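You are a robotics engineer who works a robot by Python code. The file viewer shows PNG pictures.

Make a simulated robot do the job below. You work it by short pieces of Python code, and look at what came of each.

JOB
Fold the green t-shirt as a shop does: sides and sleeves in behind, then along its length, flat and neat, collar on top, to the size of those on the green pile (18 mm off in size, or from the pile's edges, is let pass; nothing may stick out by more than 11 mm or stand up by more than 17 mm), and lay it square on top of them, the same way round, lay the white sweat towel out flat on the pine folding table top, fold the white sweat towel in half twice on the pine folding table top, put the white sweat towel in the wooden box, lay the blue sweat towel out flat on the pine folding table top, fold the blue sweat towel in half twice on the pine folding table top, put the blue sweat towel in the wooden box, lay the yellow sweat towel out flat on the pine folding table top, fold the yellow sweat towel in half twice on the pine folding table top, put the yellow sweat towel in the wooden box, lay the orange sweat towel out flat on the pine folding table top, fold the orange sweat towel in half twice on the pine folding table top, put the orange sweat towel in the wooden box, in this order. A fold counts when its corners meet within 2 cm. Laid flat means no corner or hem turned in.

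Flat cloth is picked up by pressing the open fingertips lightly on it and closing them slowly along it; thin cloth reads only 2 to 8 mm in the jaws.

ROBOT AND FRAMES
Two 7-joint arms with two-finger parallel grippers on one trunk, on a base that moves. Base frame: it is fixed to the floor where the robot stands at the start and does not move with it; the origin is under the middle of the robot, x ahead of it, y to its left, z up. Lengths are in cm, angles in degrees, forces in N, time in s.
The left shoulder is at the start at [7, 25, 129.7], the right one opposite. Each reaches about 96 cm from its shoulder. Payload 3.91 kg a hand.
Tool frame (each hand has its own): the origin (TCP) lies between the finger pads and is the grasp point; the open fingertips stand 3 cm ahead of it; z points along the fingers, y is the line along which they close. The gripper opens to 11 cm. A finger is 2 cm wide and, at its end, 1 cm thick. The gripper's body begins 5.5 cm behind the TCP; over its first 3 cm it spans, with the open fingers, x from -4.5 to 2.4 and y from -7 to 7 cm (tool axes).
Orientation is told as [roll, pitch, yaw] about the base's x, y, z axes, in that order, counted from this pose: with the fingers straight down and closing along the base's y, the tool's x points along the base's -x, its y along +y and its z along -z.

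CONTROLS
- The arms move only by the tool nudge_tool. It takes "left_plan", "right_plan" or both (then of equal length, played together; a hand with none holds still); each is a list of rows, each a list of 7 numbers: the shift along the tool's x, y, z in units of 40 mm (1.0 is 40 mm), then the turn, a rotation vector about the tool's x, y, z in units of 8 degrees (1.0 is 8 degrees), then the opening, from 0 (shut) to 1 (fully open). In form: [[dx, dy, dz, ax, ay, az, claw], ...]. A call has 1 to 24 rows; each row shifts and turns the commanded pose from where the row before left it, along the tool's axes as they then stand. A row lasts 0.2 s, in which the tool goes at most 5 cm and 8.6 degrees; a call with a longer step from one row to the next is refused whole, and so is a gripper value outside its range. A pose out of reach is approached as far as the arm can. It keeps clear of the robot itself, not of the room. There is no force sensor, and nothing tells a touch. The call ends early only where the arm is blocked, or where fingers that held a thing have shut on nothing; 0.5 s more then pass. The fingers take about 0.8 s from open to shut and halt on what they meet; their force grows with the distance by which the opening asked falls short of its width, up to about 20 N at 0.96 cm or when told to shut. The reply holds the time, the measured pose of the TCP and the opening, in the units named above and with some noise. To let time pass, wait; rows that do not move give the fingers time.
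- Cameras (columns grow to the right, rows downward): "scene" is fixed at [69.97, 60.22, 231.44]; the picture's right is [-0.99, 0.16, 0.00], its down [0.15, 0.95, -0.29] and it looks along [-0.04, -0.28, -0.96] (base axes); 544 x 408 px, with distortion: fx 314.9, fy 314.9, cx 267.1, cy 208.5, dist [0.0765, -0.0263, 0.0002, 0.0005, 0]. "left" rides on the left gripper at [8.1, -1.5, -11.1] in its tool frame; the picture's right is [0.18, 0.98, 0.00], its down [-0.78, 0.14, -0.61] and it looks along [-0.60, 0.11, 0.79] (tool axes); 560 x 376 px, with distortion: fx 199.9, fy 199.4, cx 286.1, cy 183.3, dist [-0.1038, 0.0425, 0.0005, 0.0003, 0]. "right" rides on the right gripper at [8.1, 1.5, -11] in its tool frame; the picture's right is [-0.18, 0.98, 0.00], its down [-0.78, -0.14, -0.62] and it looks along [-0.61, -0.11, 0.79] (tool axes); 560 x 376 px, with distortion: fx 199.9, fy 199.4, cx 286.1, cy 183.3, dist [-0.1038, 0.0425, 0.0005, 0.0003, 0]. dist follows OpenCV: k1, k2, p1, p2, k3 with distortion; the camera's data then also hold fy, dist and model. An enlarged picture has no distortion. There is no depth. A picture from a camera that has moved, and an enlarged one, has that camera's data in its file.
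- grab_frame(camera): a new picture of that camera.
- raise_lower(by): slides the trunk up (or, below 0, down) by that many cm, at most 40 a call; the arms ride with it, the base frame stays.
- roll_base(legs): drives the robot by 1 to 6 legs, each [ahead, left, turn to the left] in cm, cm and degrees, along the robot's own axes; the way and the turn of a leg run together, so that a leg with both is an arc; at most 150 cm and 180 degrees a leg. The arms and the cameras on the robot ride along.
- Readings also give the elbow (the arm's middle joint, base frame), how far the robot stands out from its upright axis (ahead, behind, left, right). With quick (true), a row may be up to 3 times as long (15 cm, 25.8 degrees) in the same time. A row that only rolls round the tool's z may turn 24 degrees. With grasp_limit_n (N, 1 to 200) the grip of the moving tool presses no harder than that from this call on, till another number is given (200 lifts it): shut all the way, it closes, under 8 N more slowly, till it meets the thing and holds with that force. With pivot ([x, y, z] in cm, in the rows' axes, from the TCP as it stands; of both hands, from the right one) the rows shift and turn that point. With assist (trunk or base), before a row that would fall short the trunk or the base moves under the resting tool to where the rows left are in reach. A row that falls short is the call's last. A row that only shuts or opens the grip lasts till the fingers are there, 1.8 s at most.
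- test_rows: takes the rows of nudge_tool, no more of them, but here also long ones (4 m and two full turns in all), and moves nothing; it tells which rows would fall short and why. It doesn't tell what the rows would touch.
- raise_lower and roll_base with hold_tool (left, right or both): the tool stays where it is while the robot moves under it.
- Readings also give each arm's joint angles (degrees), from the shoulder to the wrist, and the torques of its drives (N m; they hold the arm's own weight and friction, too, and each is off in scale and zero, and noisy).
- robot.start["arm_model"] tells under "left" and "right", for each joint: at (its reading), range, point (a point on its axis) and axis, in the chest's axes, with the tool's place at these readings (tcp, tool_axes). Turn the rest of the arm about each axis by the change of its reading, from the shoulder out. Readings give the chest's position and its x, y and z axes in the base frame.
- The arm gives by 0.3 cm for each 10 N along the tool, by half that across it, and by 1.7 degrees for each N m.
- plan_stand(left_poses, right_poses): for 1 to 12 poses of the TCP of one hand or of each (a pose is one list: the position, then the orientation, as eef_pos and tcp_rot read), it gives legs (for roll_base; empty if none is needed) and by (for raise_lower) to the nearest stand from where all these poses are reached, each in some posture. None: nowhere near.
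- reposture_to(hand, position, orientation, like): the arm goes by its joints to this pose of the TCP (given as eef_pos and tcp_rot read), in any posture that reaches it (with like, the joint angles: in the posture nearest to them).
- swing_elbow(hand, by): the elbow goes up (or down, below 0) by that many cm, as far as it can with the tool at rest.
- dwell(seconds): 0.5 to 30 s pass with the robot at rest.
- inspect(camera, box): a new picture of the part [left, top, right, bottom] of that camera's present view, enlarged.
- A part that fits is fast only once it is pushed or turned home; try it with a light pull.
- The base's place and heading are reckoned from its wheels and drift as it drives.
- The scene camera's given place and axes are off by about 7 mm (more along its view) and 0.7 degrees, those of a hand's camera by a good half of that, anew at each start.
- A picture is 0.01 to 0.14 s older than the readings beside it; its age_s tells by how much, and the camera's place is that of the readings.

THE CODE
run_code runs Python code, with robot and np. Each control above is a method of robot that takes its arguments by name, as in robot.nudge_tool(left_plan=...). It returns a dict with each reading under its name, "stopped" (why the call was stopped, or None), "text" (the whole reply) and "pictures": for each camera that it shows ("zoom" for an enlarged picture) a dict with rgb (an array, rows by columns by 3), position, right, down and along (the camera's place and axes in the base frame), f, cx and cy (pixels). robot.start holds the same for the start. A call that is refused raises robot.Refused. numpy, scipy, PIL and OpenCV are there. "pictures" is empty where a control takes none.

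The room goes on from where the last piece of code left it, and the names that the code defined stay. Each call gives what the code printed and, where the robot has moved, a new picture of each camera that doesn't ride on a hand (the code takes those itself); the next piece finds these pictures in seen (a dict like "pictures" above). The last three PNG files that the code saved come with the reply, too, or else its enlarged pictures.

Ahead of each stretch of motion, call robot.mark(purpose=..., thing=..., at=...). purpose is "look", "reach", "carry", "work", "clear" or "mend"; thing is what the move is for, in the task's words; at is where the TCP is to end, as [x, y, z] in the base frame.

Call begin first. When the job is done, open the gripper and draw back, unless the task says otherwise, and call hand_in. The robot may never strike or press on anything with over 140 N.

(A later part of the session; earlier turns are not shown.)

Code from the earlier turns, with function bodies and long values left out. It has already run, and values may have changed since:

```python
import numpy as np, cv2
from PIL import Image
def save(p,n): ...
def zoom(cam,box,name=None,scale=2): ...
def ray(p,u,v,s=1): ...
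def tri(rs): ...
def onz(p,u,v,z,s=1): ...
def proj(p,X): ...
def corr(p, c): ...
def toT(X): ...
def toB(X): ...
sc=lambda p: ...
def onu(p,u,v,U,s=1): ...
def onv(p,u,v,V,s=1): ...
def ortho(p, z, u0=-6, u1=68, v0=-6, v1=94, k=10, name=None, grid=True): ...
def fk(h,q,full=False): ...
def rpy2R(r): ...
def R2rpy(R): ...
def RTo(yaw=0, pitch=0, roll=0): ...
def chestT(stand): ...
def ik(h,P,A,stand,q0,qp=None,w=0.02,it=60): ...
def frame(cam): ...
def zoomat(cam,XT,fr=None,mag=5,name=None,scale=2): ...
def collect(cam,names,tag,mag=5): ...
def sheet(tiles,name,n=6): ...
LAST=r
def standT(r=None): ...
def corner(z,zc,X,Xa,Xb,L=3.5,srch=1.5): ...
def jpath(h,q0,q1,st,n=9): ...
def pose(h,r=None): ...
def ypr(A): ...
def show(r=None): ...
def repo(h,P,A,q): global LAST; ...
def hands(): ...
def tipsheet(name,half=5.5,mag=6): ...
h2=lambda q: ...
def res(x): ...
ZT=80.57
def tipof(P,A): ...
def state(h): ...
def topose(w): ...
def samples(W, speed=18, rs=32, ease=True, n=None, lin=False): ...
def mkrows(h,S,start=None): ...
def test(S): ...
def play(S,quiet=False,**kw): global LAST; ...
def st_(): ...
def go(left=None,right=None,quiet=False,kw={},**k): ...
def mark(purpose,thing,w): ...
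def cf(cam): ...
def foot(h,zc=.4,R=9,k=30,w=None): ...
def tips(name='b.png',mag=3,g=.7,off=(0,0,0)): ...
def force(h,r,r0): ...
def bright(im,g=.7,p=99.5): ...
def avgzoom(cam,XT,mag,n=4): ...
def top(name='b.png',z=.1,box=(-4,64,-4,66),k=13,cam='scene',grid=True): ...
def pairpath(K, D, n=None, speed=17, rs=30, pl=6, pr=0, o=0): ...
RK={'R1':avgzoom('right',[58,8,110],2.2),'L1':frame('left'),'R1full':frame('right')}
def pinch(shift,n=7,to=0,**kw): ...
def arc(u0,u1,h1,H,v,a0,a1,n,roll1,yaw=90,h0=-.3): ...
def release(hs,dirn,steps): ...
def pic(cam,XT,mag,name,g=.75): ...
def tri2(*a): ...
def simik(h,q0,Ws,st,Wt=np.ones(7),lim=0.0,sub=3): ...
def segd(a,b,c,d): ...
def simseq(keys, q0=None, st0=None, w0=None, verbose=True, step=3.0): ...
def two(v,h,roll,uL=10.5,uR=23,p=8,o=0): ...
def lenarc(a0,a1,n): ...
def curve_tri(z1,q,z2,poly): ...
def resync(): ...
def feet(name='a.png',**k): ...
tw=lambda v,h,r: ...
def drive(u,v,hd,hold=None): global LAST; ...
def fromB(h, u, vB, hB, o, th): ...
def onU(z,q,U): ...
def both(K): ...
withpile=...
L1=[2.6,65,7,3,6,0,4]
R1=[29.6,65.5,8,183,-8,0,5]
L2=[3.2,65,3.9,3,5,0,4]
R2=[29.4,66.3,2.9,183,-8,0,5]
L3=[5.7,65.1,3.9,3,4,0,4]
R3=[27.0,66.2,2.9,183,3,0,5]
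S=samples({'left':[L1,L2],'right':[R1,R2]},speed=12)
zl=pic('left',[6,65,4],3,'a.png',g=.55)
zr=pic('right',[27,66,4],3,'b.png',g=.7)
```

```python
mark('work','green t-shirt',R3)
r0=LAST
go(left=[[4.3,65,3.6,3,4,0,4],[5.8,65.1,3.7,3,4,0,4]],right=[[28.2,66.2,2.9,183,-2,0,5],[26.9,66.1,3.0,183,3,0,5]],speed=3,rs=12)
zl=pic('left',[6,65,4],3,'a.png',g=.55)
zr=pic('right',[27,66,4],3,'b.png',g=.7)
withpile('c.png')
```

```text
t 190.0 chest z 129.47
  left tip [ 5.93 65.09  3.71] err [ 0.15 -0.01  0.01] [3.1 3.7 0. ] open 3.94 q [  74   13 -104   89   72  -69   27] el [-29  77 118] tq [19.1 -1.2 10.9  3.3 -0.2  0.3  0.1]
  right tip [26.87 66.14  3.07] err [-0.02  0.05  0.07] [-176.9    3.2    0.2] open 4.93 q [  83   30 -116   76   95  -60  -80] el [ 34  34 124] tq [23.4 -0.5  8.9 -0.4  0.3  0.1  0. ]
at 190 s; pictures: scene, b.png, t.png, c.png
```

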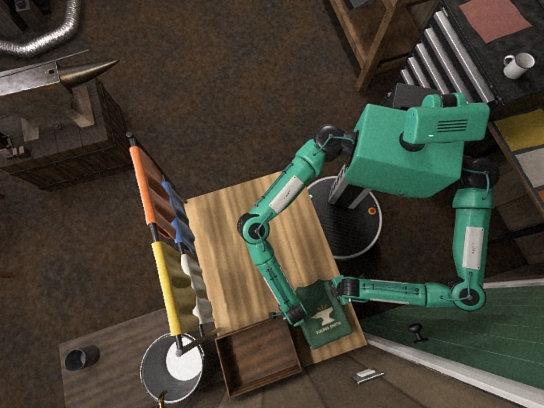

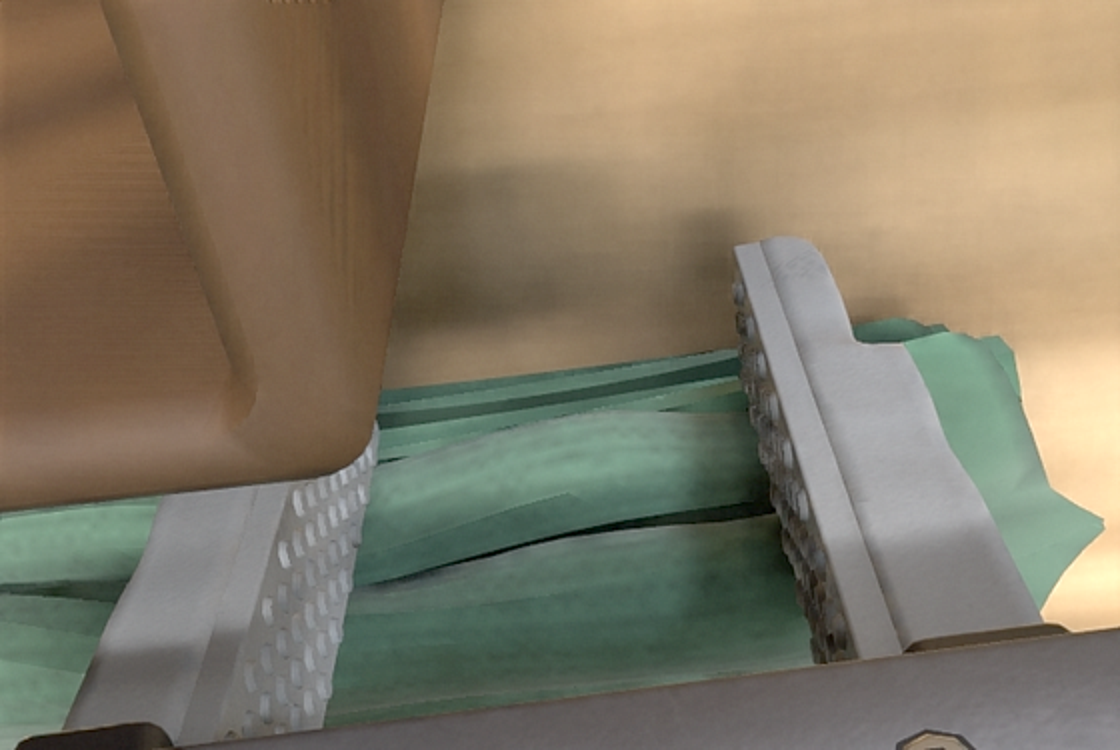

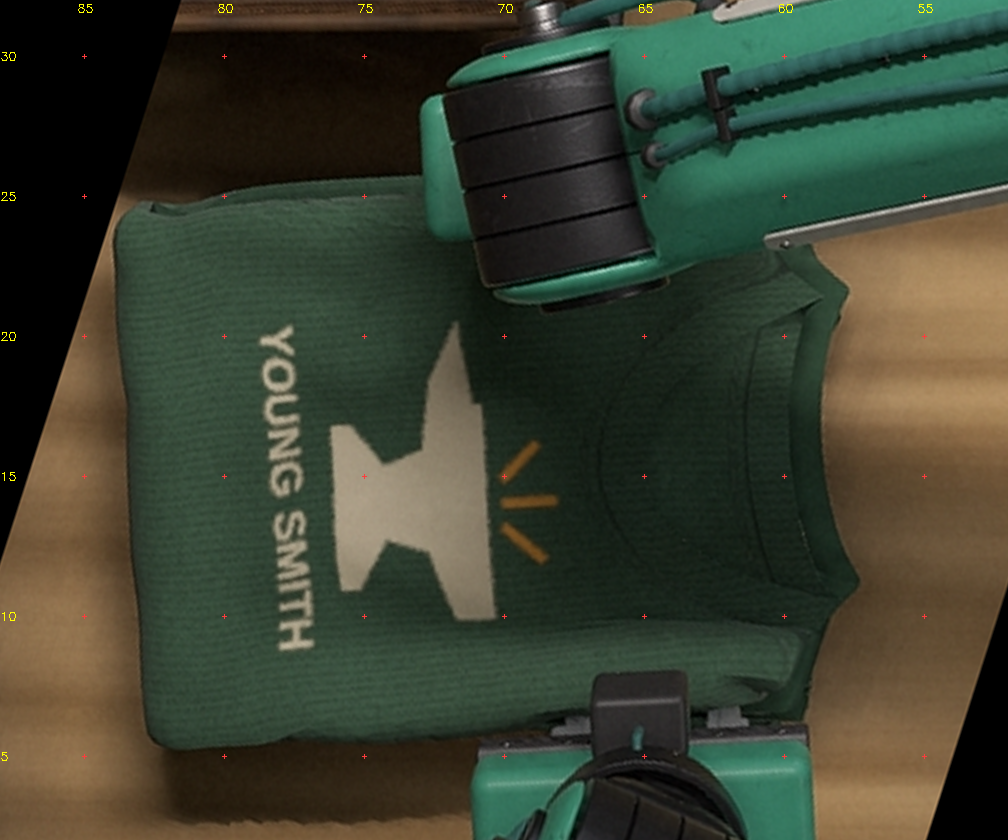

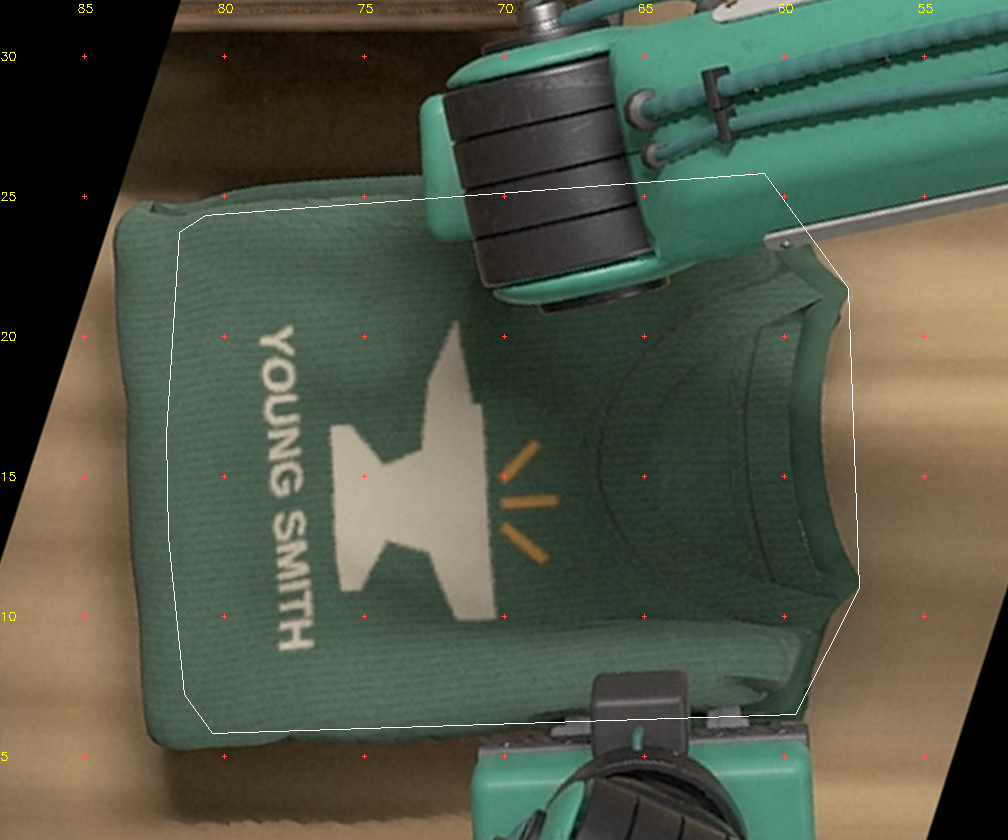

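```python
mark('clear','green t-shirt',[30,53,9,183,3,0,5])
go(left=[[4,65,3.8,3,5,0,4],[1.5,63.5,6,3,8,0,4],[0,58,9,3,10,0,4]],right=[[28.4,66,3.1,183,-3,0,5],[29.4,62,5,183,-5,0,5],[30,53,9,183,3,0,5]],speed=10)
withpile('c.png')
zl=pic('left',[10,68,4],2.5,'a.png',g=.55)
zr=pic('right',[22,68,4],2.5,'b.png',g=.7)
```

```text
t 192.9 chest z 129.51
  left tip [ 0.18 57.95  9.05] err [ 0.19 -0.04  0.06] [ 3.1  9.9 -0.1] open 3.94 q [  76   20 -105  113   63  -70   44] el [-33  78 120] tq [17.4 -1.  11.1  4.  -0.2  0.2  0. ]
  right tip [30.05 53.05  9.  ] err [0.04 0.05 0.  ] [-176.8    2.9    0.1] open 4.93 q [  93   50 -122  100   90  -60  -77] el [ 39  22 130] tq [19.8 -1.2  9.7 -0.4  0.1  0.   0. ]
at 193 s; pictures: scene, c.png, a.png, b.png
```

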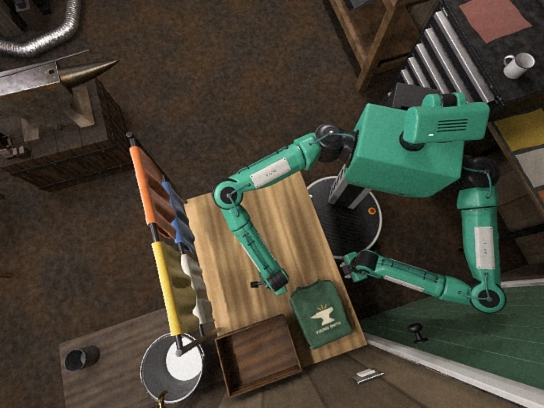

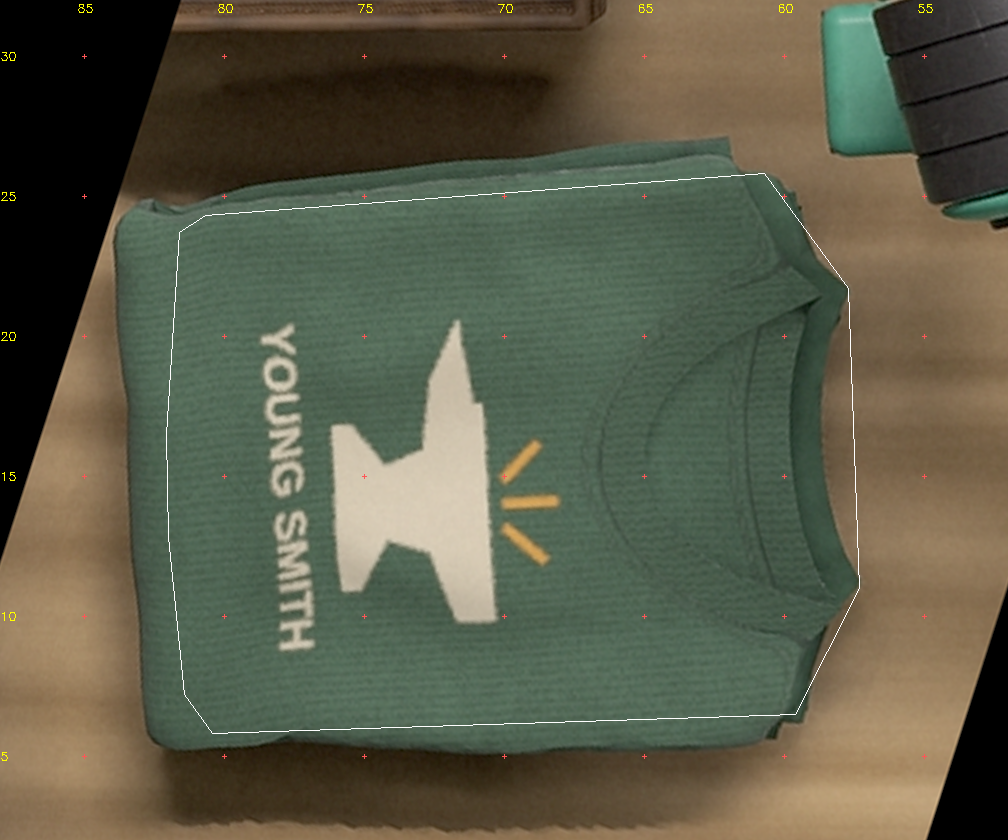

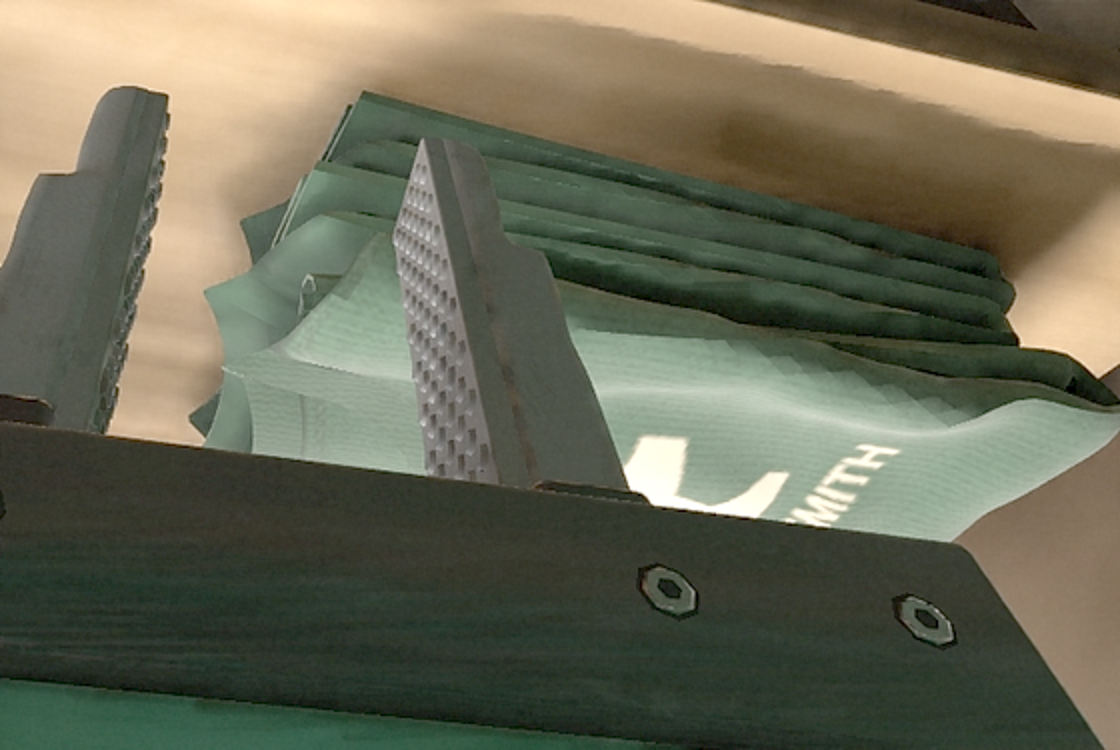

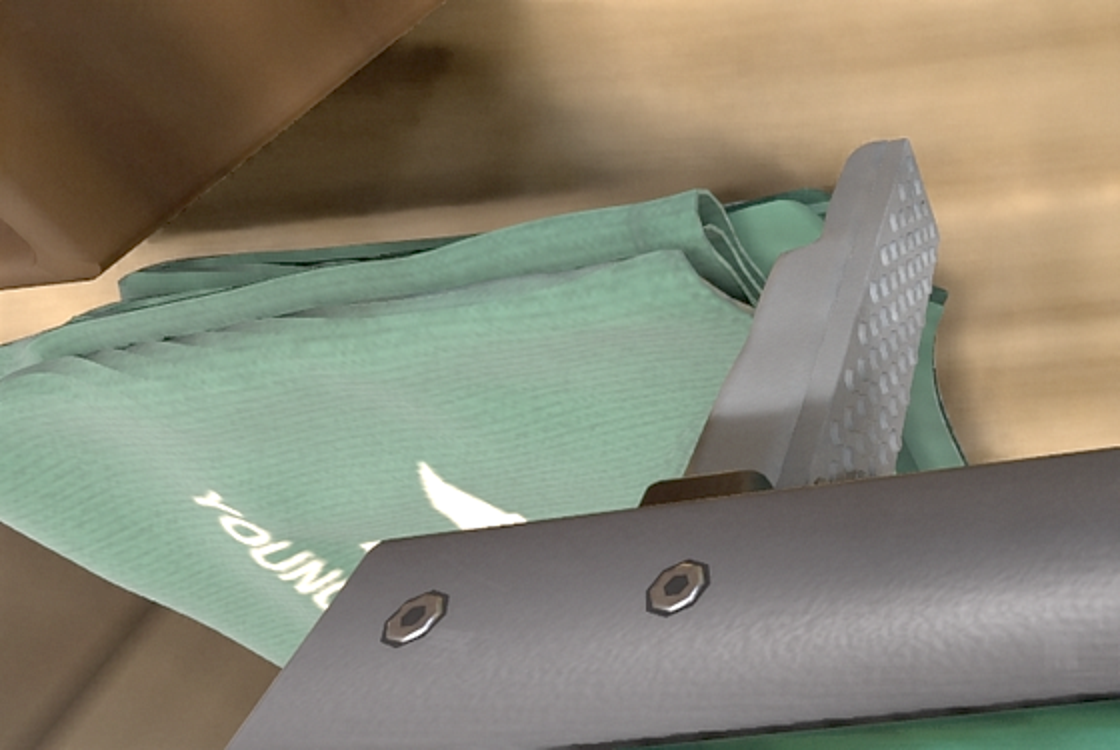

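```python
mark('mend','green t-shirt',[25.6,66.3,3.8,183,5,0,5])
W={'left':[[1.6,63,6,3,7,0,4.6],[3.2,65.4,3.7,3,5,0,4.6]],'right':[[29.6,61.5,5.5,183,-6,0,5.2],[29.0,66.4,3.0,183,-6,0,5.2]]}
S1=samples(W,speed=12)
play(S1,quiet=True)
mark('work','green t-shirt',[25.6,66.3,3.8,183,5,0,5])
go(left=[[5.2,65.5,3.6,3,4,0,4.6],[7.0,65.6,3.9,3,6,0,4.6]],right=[[27.2,66.3,3.0,183,2,0,5.2],[25.6,66.2,3.8,183,6,0,5.2]],speed=3,rs=12)
withpile('c.png')
zl=pic('left',[7,66,4],2.5,'a.png',g=.55)
zr=pic('right',[25,66,4],2.5,'b.png',g=.7)
```

```text
t 197.5 chest z 129.78
  left tip [ 7.14 65.63  3.91] err [0.15 0.02 0.01] [3.1 5.8 0.2] open 4.53 q [  74   12 -104   88   71  -68   26] el [-29  76 118] tq [19.6 -1.5 10.8  3.2 -0.2  0.2  0. ]
  right tip [25.57 66.28  3.81] err [-0.02  0.09  0.01] [-176.7    6.2    0.1] open 5.21 q [  82   31 -113   76   96  -61  -82] el [ 34  34 124] tq [25.3  0.3  9.1 -0.4  0.2  0.1 -0. ]
at 202 s; pictures: scene, c.png, a.png, b.png
```

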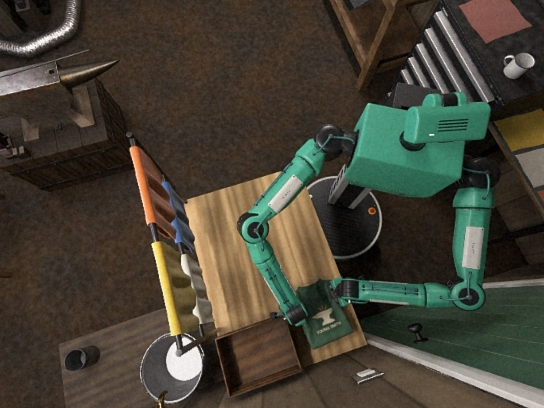

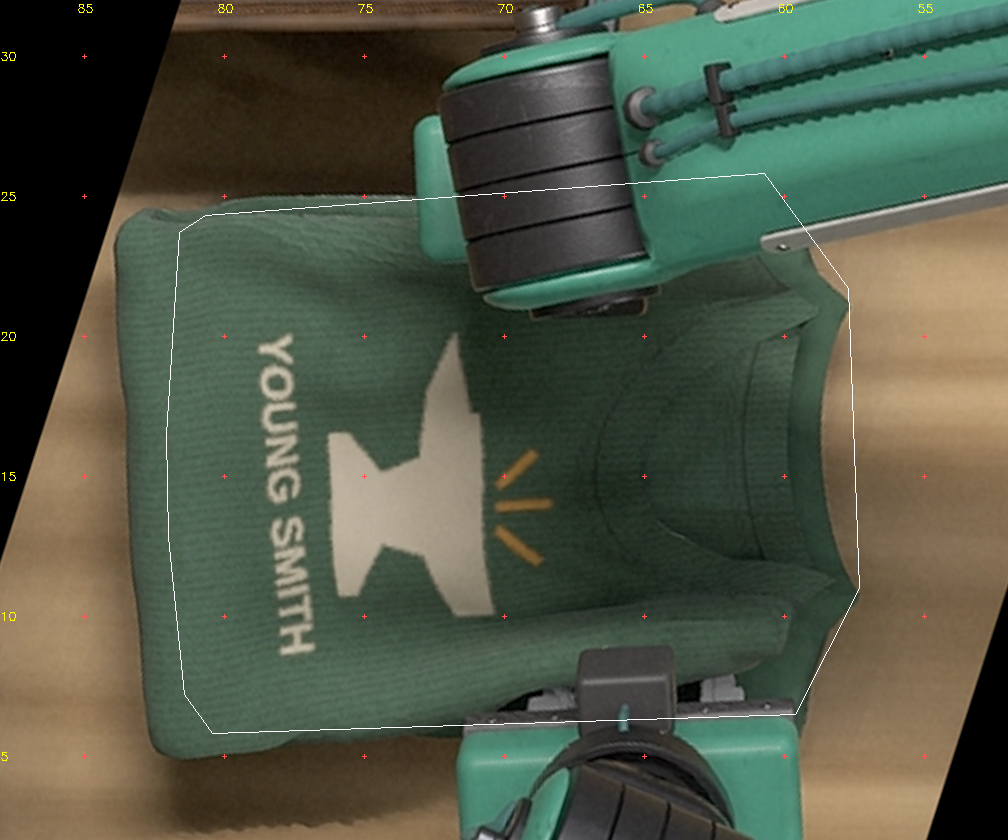

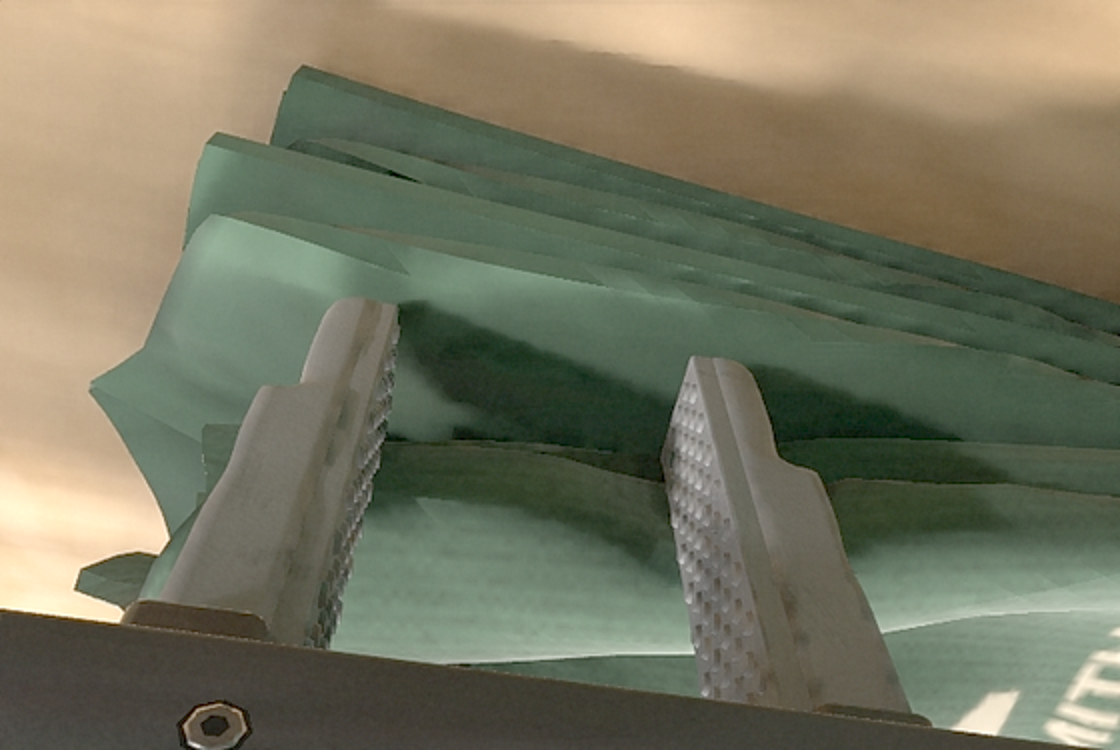

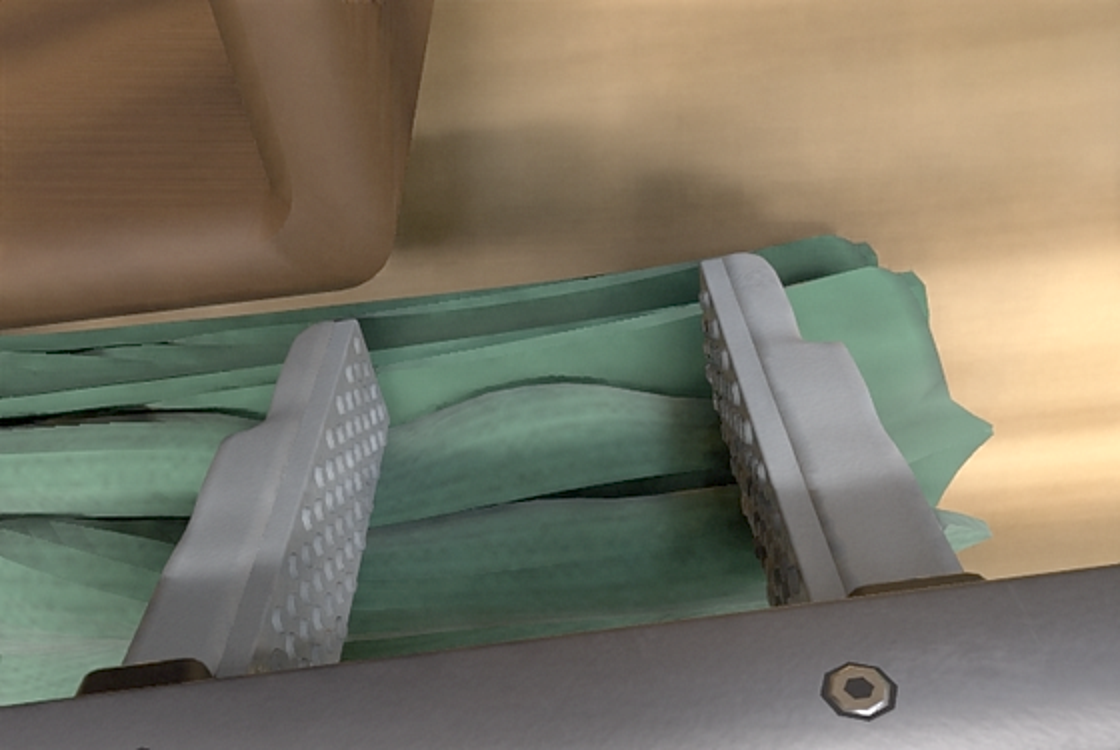

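```python
mark('clear','green t-shirt',[30,53,9,183,3,0,5])
go(left=[[4,65.3,4.2,3,5,0,4.6],[1.5,63.5,6,3,8,0,4.6],[0,58,9,3,10,0,4.6]],right=[[28.4,66,4.2,183,-3,0,5.2],[29.4,62,5.5,183,-5,0,5.2],[30,53,9,183,3,0,5.2]],speed=9)
withpile('c.png')
zl=pic('left',[10,68,4],2.5,'a.png',g=.55)
zr=pic('right',[22,68,4],2.5,'b.png',g=.7)
```

```text
t 204.9 chest z 129.55
  left tip [ 0.22 57.93  9.02] err [ 0.22 -0.07  0.02] [ 3.3 10.  -0. ] open 4.53 q [  76   20 -104  113   63  -71   44] el [-33  78 120] tq [17.3  0.  10.5  3.8 -0.2  0.3  0. ]
  right tip [30.08 53.13  9.03] err [0.07 0.12 0.03] [-176.8    2.9   -0.2] open 5.21 q [  92   51 -121  100   89  -60  -77] el [ 39  21 130] tq [20.  -1.   9.5 -0.2  0.2 -0.  -0. ]
at 205 s; pictures: scene, c.png, a.png, b.png
```

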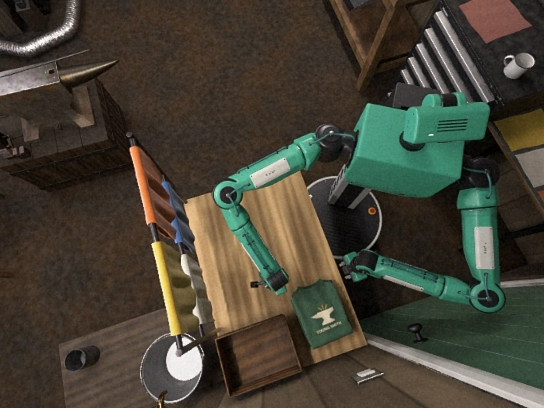

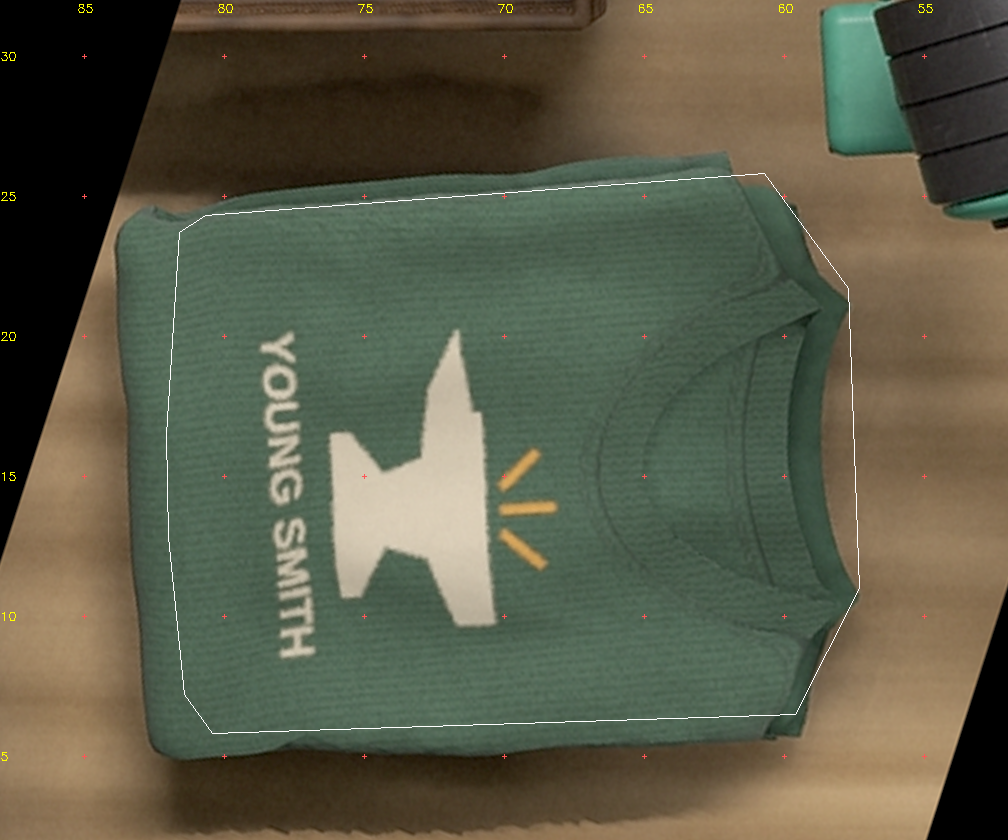

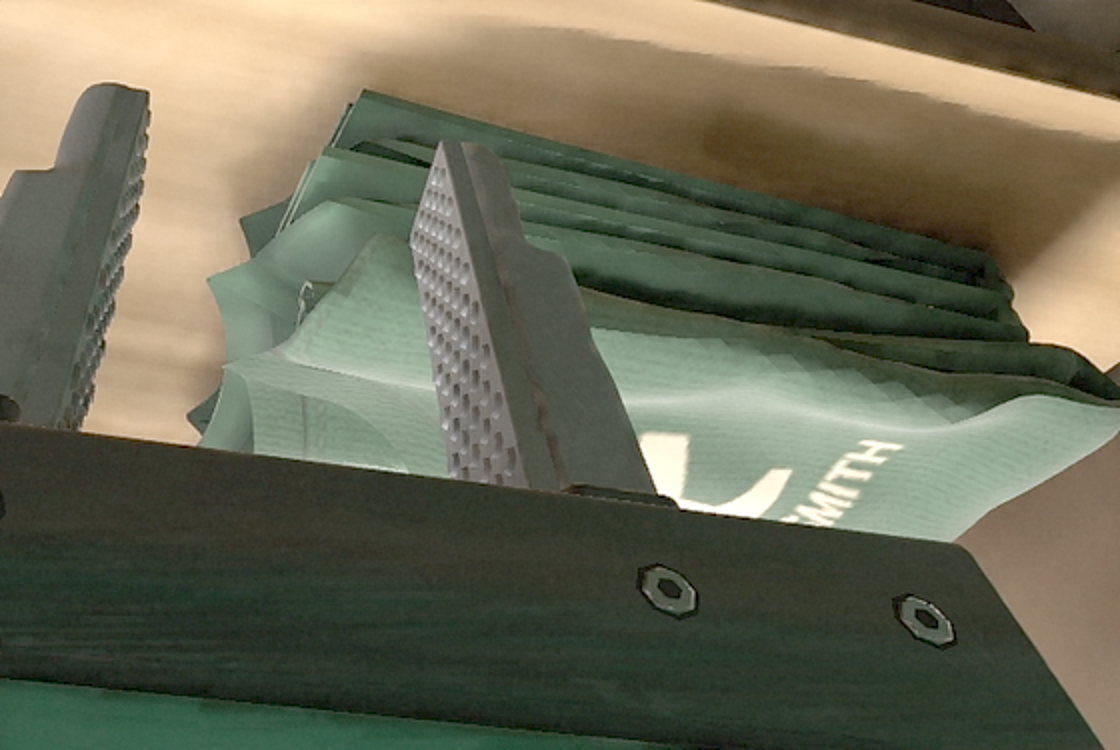

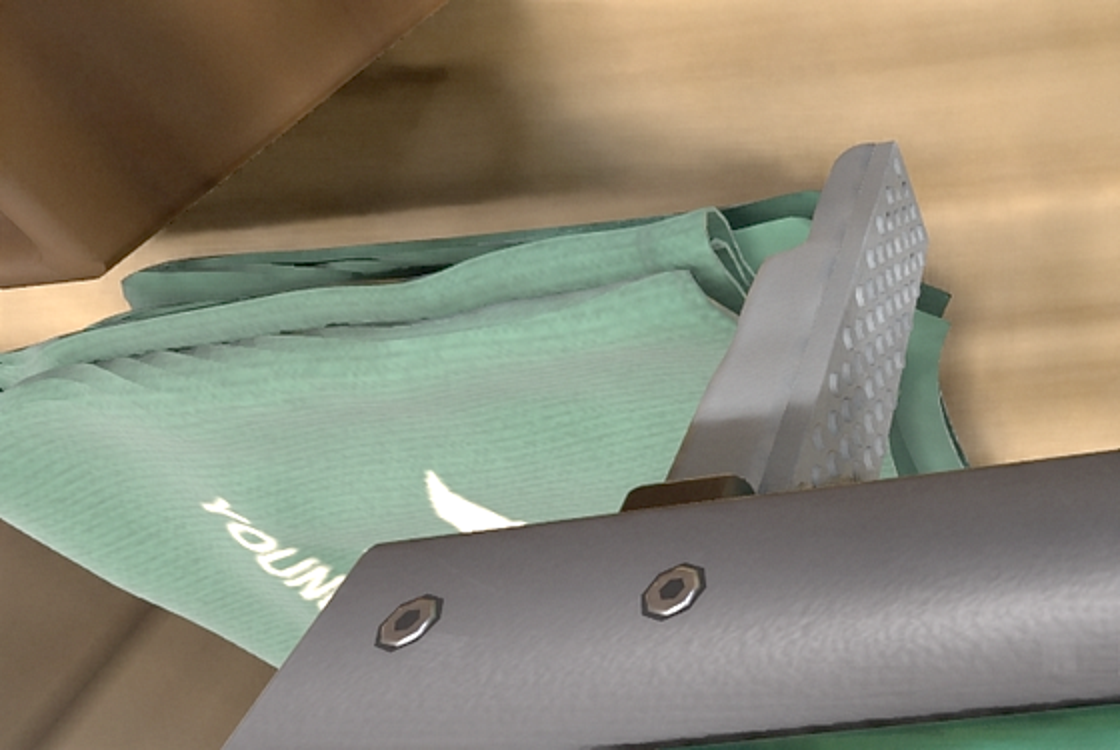

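```python
zs=pic('scene',[15,70,5],6,'c.png',g=.6)
zl=pic('left',[10,72,4],3,'a.png',g=.6)
zr=pic('right',[20,72,4],3,'b.png',g=.8)
```

```text
at 205 s; pictures: c.png, a.png, b.png
```

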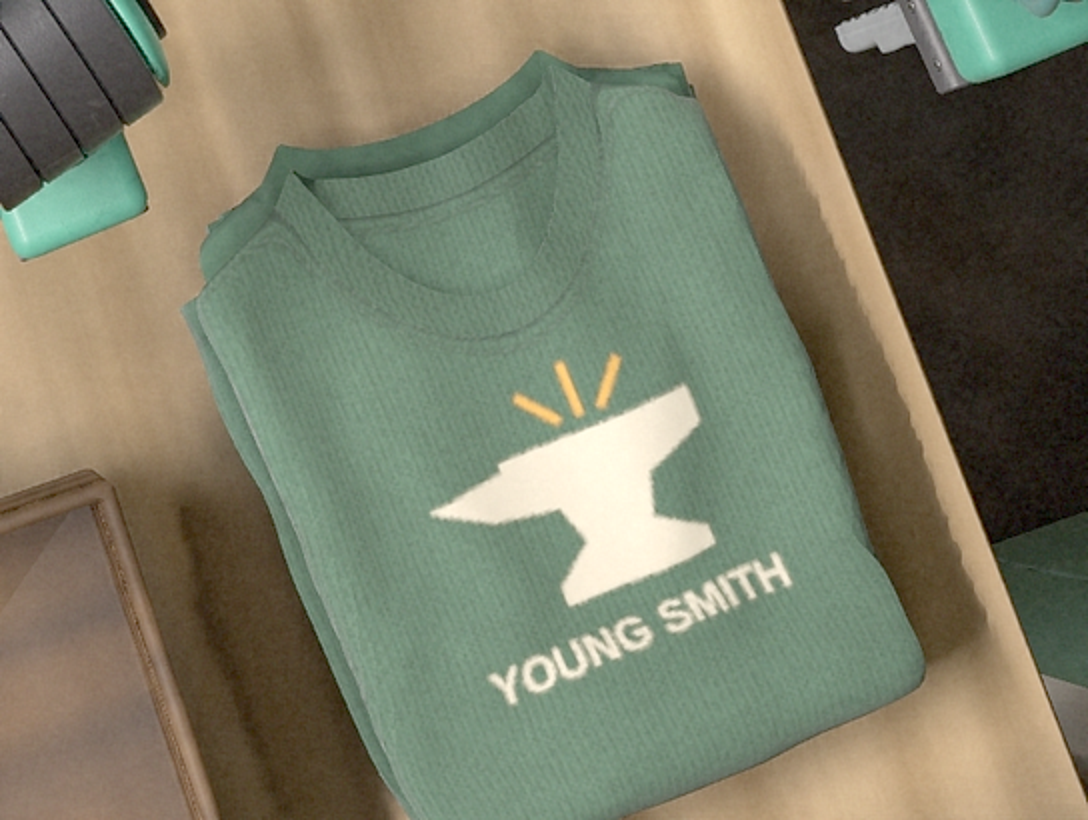

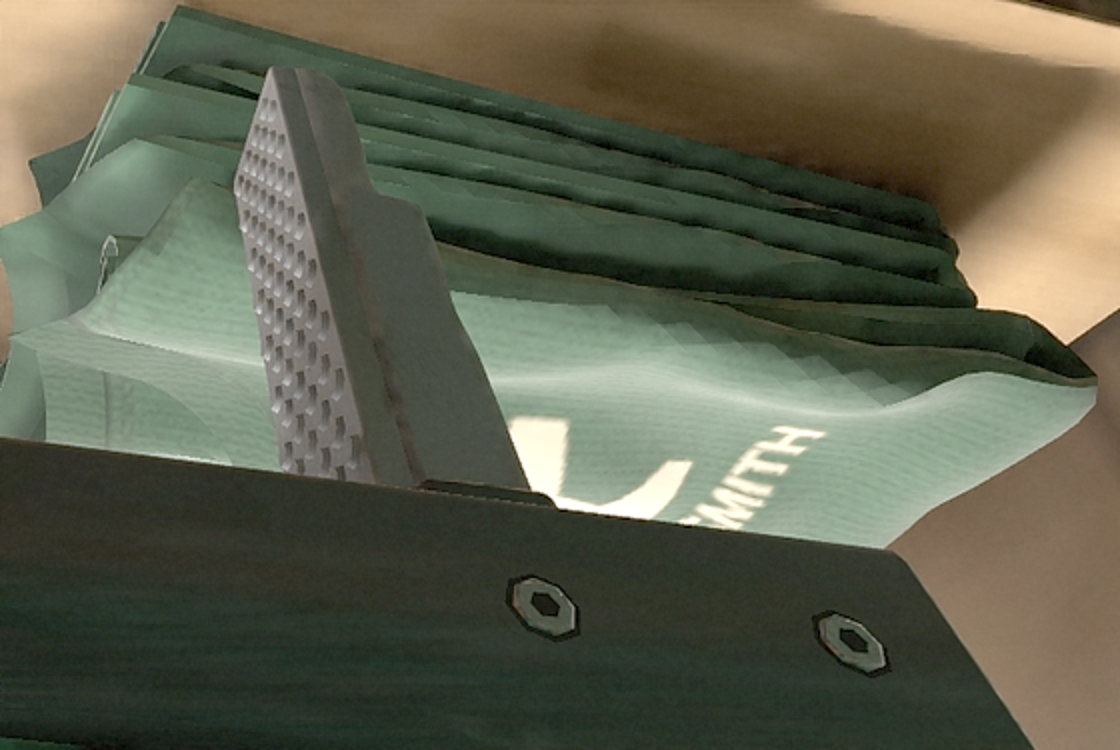

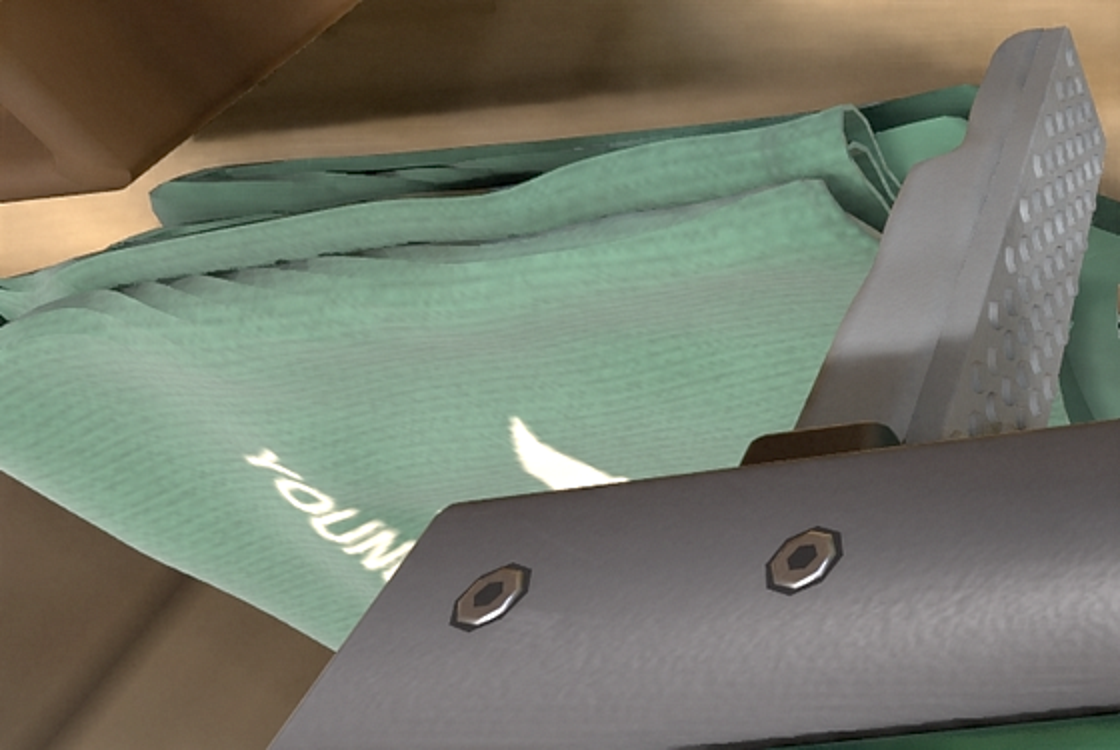

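```python
for nm,a,b in [('H top',(783,553),(783,426)),('H bot',(793,585),(826,432)),('anvil heel top',(686,384),(510,420)),('anvil heel bot',(701,421),(567,420)),('base1',(711,524),(668,462)),('base2',(717,544),(692,461)),('M',(700,600),(730,510)),('shoulder',(694,98),(195,179)),('pile corner',(681,63),(140,139)),('pile low',(692,85),(178,6)),('collar',(562,66),(10,335))]:
    X,e=tri2((zs,a),(zl,b));print(nm,X.round(2),np.round(e,2))
for nm,a,b in [('horn',(430,513),(514,417)),('Y top',(488,677),(270,450)),('Y bot',(512,704),(245,458)),('shoulder',(198,297),(822,180)),('hem',(182,305),(845,108)),('N',(590,655),(380,545))]:
    X,e=tri2((zs,a),(zr,b));print(nm,X.round(2),np.round(e,2))
for px in [(105,240),(850,412),(640,372),(250,365),(975,372),(1095,378),(1000,310)]:
    print(px,[ (u,(np.round(onu(zl,*px,u,2),1)[1:]-[0,ZT]).round(1).tolist()) for u in (5,6,7,8,9)])
```

```text
H top [ 8.52 76.94  5.61] [0.25 0.25]
H bot [ 8.53 78.1   5.56] [0.29 0.29]
anvil heel top [ 9.85 70.41  5.82] [0.22 0.22]
anvil heel bot [ 9.72 71.83  5.64] [0.27 0.27]
base1 [10.66 75.24  5.64] [0.26 0.26]
base2 [10.66 75.97  5.48] [0.27 0.27]
M [11.91 77.62  5.93] [0.41 0.41]
shoulder [ 5.6  61.09  4.3 ] [0.29 0.29]
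pile corner [ 5.45 59.79  3.58] [0.35 0.35]
pile low [ 4.55 60.56 -0.25] [0.21 0.21]
collar [10.22 58.3   5.59] [0.1 0.1]
horn [20.71 71.78  6.1 ] [0.38 0.38]
Y top [20.72 77.54  6.48] [0.39 0.39]
Y bot [20.22 78.7   6.24] [0.43 0.43]
shoulder [26.21 62.21  5.73] [0.44 0.44]
hem [26.66 62.24  3.84] [0.33 0.33]
N [16.8  77.88  6.34] [0.18 0.18]
(105, 240) [(5, [59.4, 7.0]), (6, [59.6, 6.1]), (7, [59.8, 5.1]), (8, [60.0, 4.2]), (9, [60.3, 3.2])]
(850, 412) [(5, [75.1, 7.8]), (6, [76.4, 6.9]), (7, [77.7, 6.0]), (8, [78.9, 5.1]), (9, [80.2, 4.2])]
(640, 372) [(5, [70.3, 7.8]), (6, [71.3, 6.9]), (7, [72.2, 6.0]), (8, [73.2, 5.1]), (9, [74.1, 4.2])]
(250, 365) [(5, [62.1, 9.4]), (6, [62.5, 8.6]), (7, [62.9, 7.8]), (8, [63.3, 7.0]), (9, [63.7, 6.2])]
(975, 372) [(5, [79.2, 6.0]), (6, [80.8, 4.9]), (7, [82.3, 3.9]), (8, [83.9, 2.9]), (9, [85.4, 1.8])]
(1095, 378) [(5, [82.8, 5.4]), (6, [84.6, 4.3]), (7, [86.4, 3.2]), (8, [88.2, 2.2]), (9, [89.9, 1.1])]
(1000, 310) [(5, [81.2, 3.7]), (6, [82.9, 2.5]), (7, [84.6, 1.3]), (8, [86.3, 0.2]), (9, [87.9, -1.0])]
at 205 s; pictures: none, as the robot has not moved
```

```python
print(type(RK), (RK.keys() if isinstance(RK,dict) else len(RK)))
for k,z in (RK.items() if isinstance(RK,dict) else enumerate(RK)):
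    print(k, type(z), (toT(z['position']).round(1), z['rgb'].shape, z['f']) if isinstance(z,dict) else len(z))
zs=pic('scene',[59,34,40],2.6,'c.png',g=.7)
```

```text
<class 'dict'> dict_keys(['R1', 'L1', 'R1full'])
R1 <class 'dict'> (array([ 42.3,  -4.1, 132.8]), (375, 560, 3), 410.4)
L1 <class 'dict'> (array([ 45. ,  39.1, 132.8]), (376, 560, 3), 199.9)
R1full <class 'dict'> (array([ 42.3,  -4.1, 132.8]), (376, 560, 3), 199.9)
at 205 s; pictures: c.png
```

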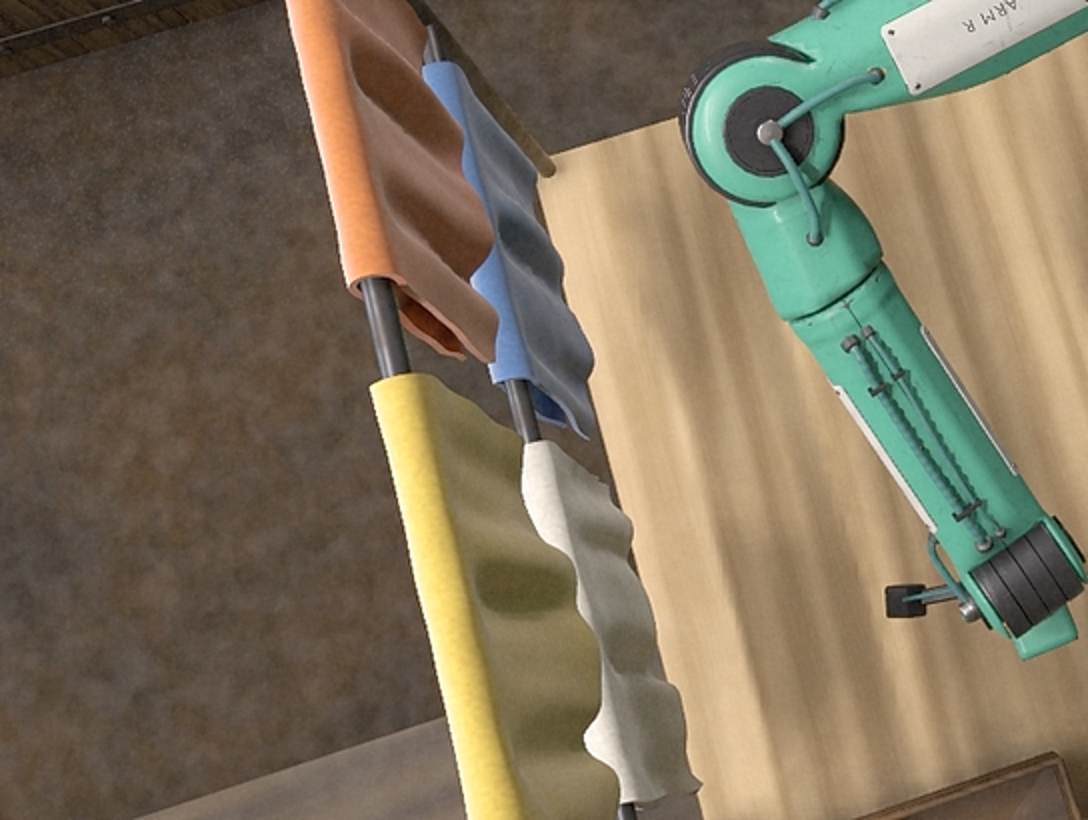

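```python
for k,n in (('L1','a.png'),('R1full','b.png')):
    im=Image.fromarray(bright(RK[k]['rgb'],.75));im.resize((im.width*2,im.height*2),Image.BICUBIC).save(n)
zs2=pic('scene',[58,47,25],5,'c.png',g=.7)
print(robot.start['arm_model']['left'])
```

```text
{'at': [22.35, 147.22, 21.49, 97.84, 158.65, -115.04, 24.22], 'range': [[-66.0, 170.0], [-23.0, 147.0], [-147.0, 147.0], [2.0, 144.0], [-164.0, 164.0], [-115.0, 115.0], [-172.0, 172.0]], 'point': [[6.79, 17.29, 0.06], [6.79, 24.85, 0.07], [2.93, 31.34, 9.4], [-4.49, 45.85, 32.26], [4.81, 42.35, 39.0], [25.46, 32.8, 49.75], [25.49, 32.81, 44.25]], 'axis': [[0.0, -1.0, -0.0011], [0.9242, -0.0004, 0.3818], [0.3211, -0.5405, -0.7777], [0.531, 0.7827, -0.3247], [-0.8207, 0.3795, -0.4272], [-0.4177, -0.9086, -0.0047], [-0.0059, -0.0024, 1.0]], 'slides': [False, False, False, False, False, False, False], 'tcp': [25.57, 32.85, 30.75], 'tool_axes': [[-0.9999, 0.0082, -0.0059], [0.0082, 1.0, 0.0025], [0.0059, 0.0024, -1.0]]}
at 205 s; pictures: a.png, b.png, c.png
```

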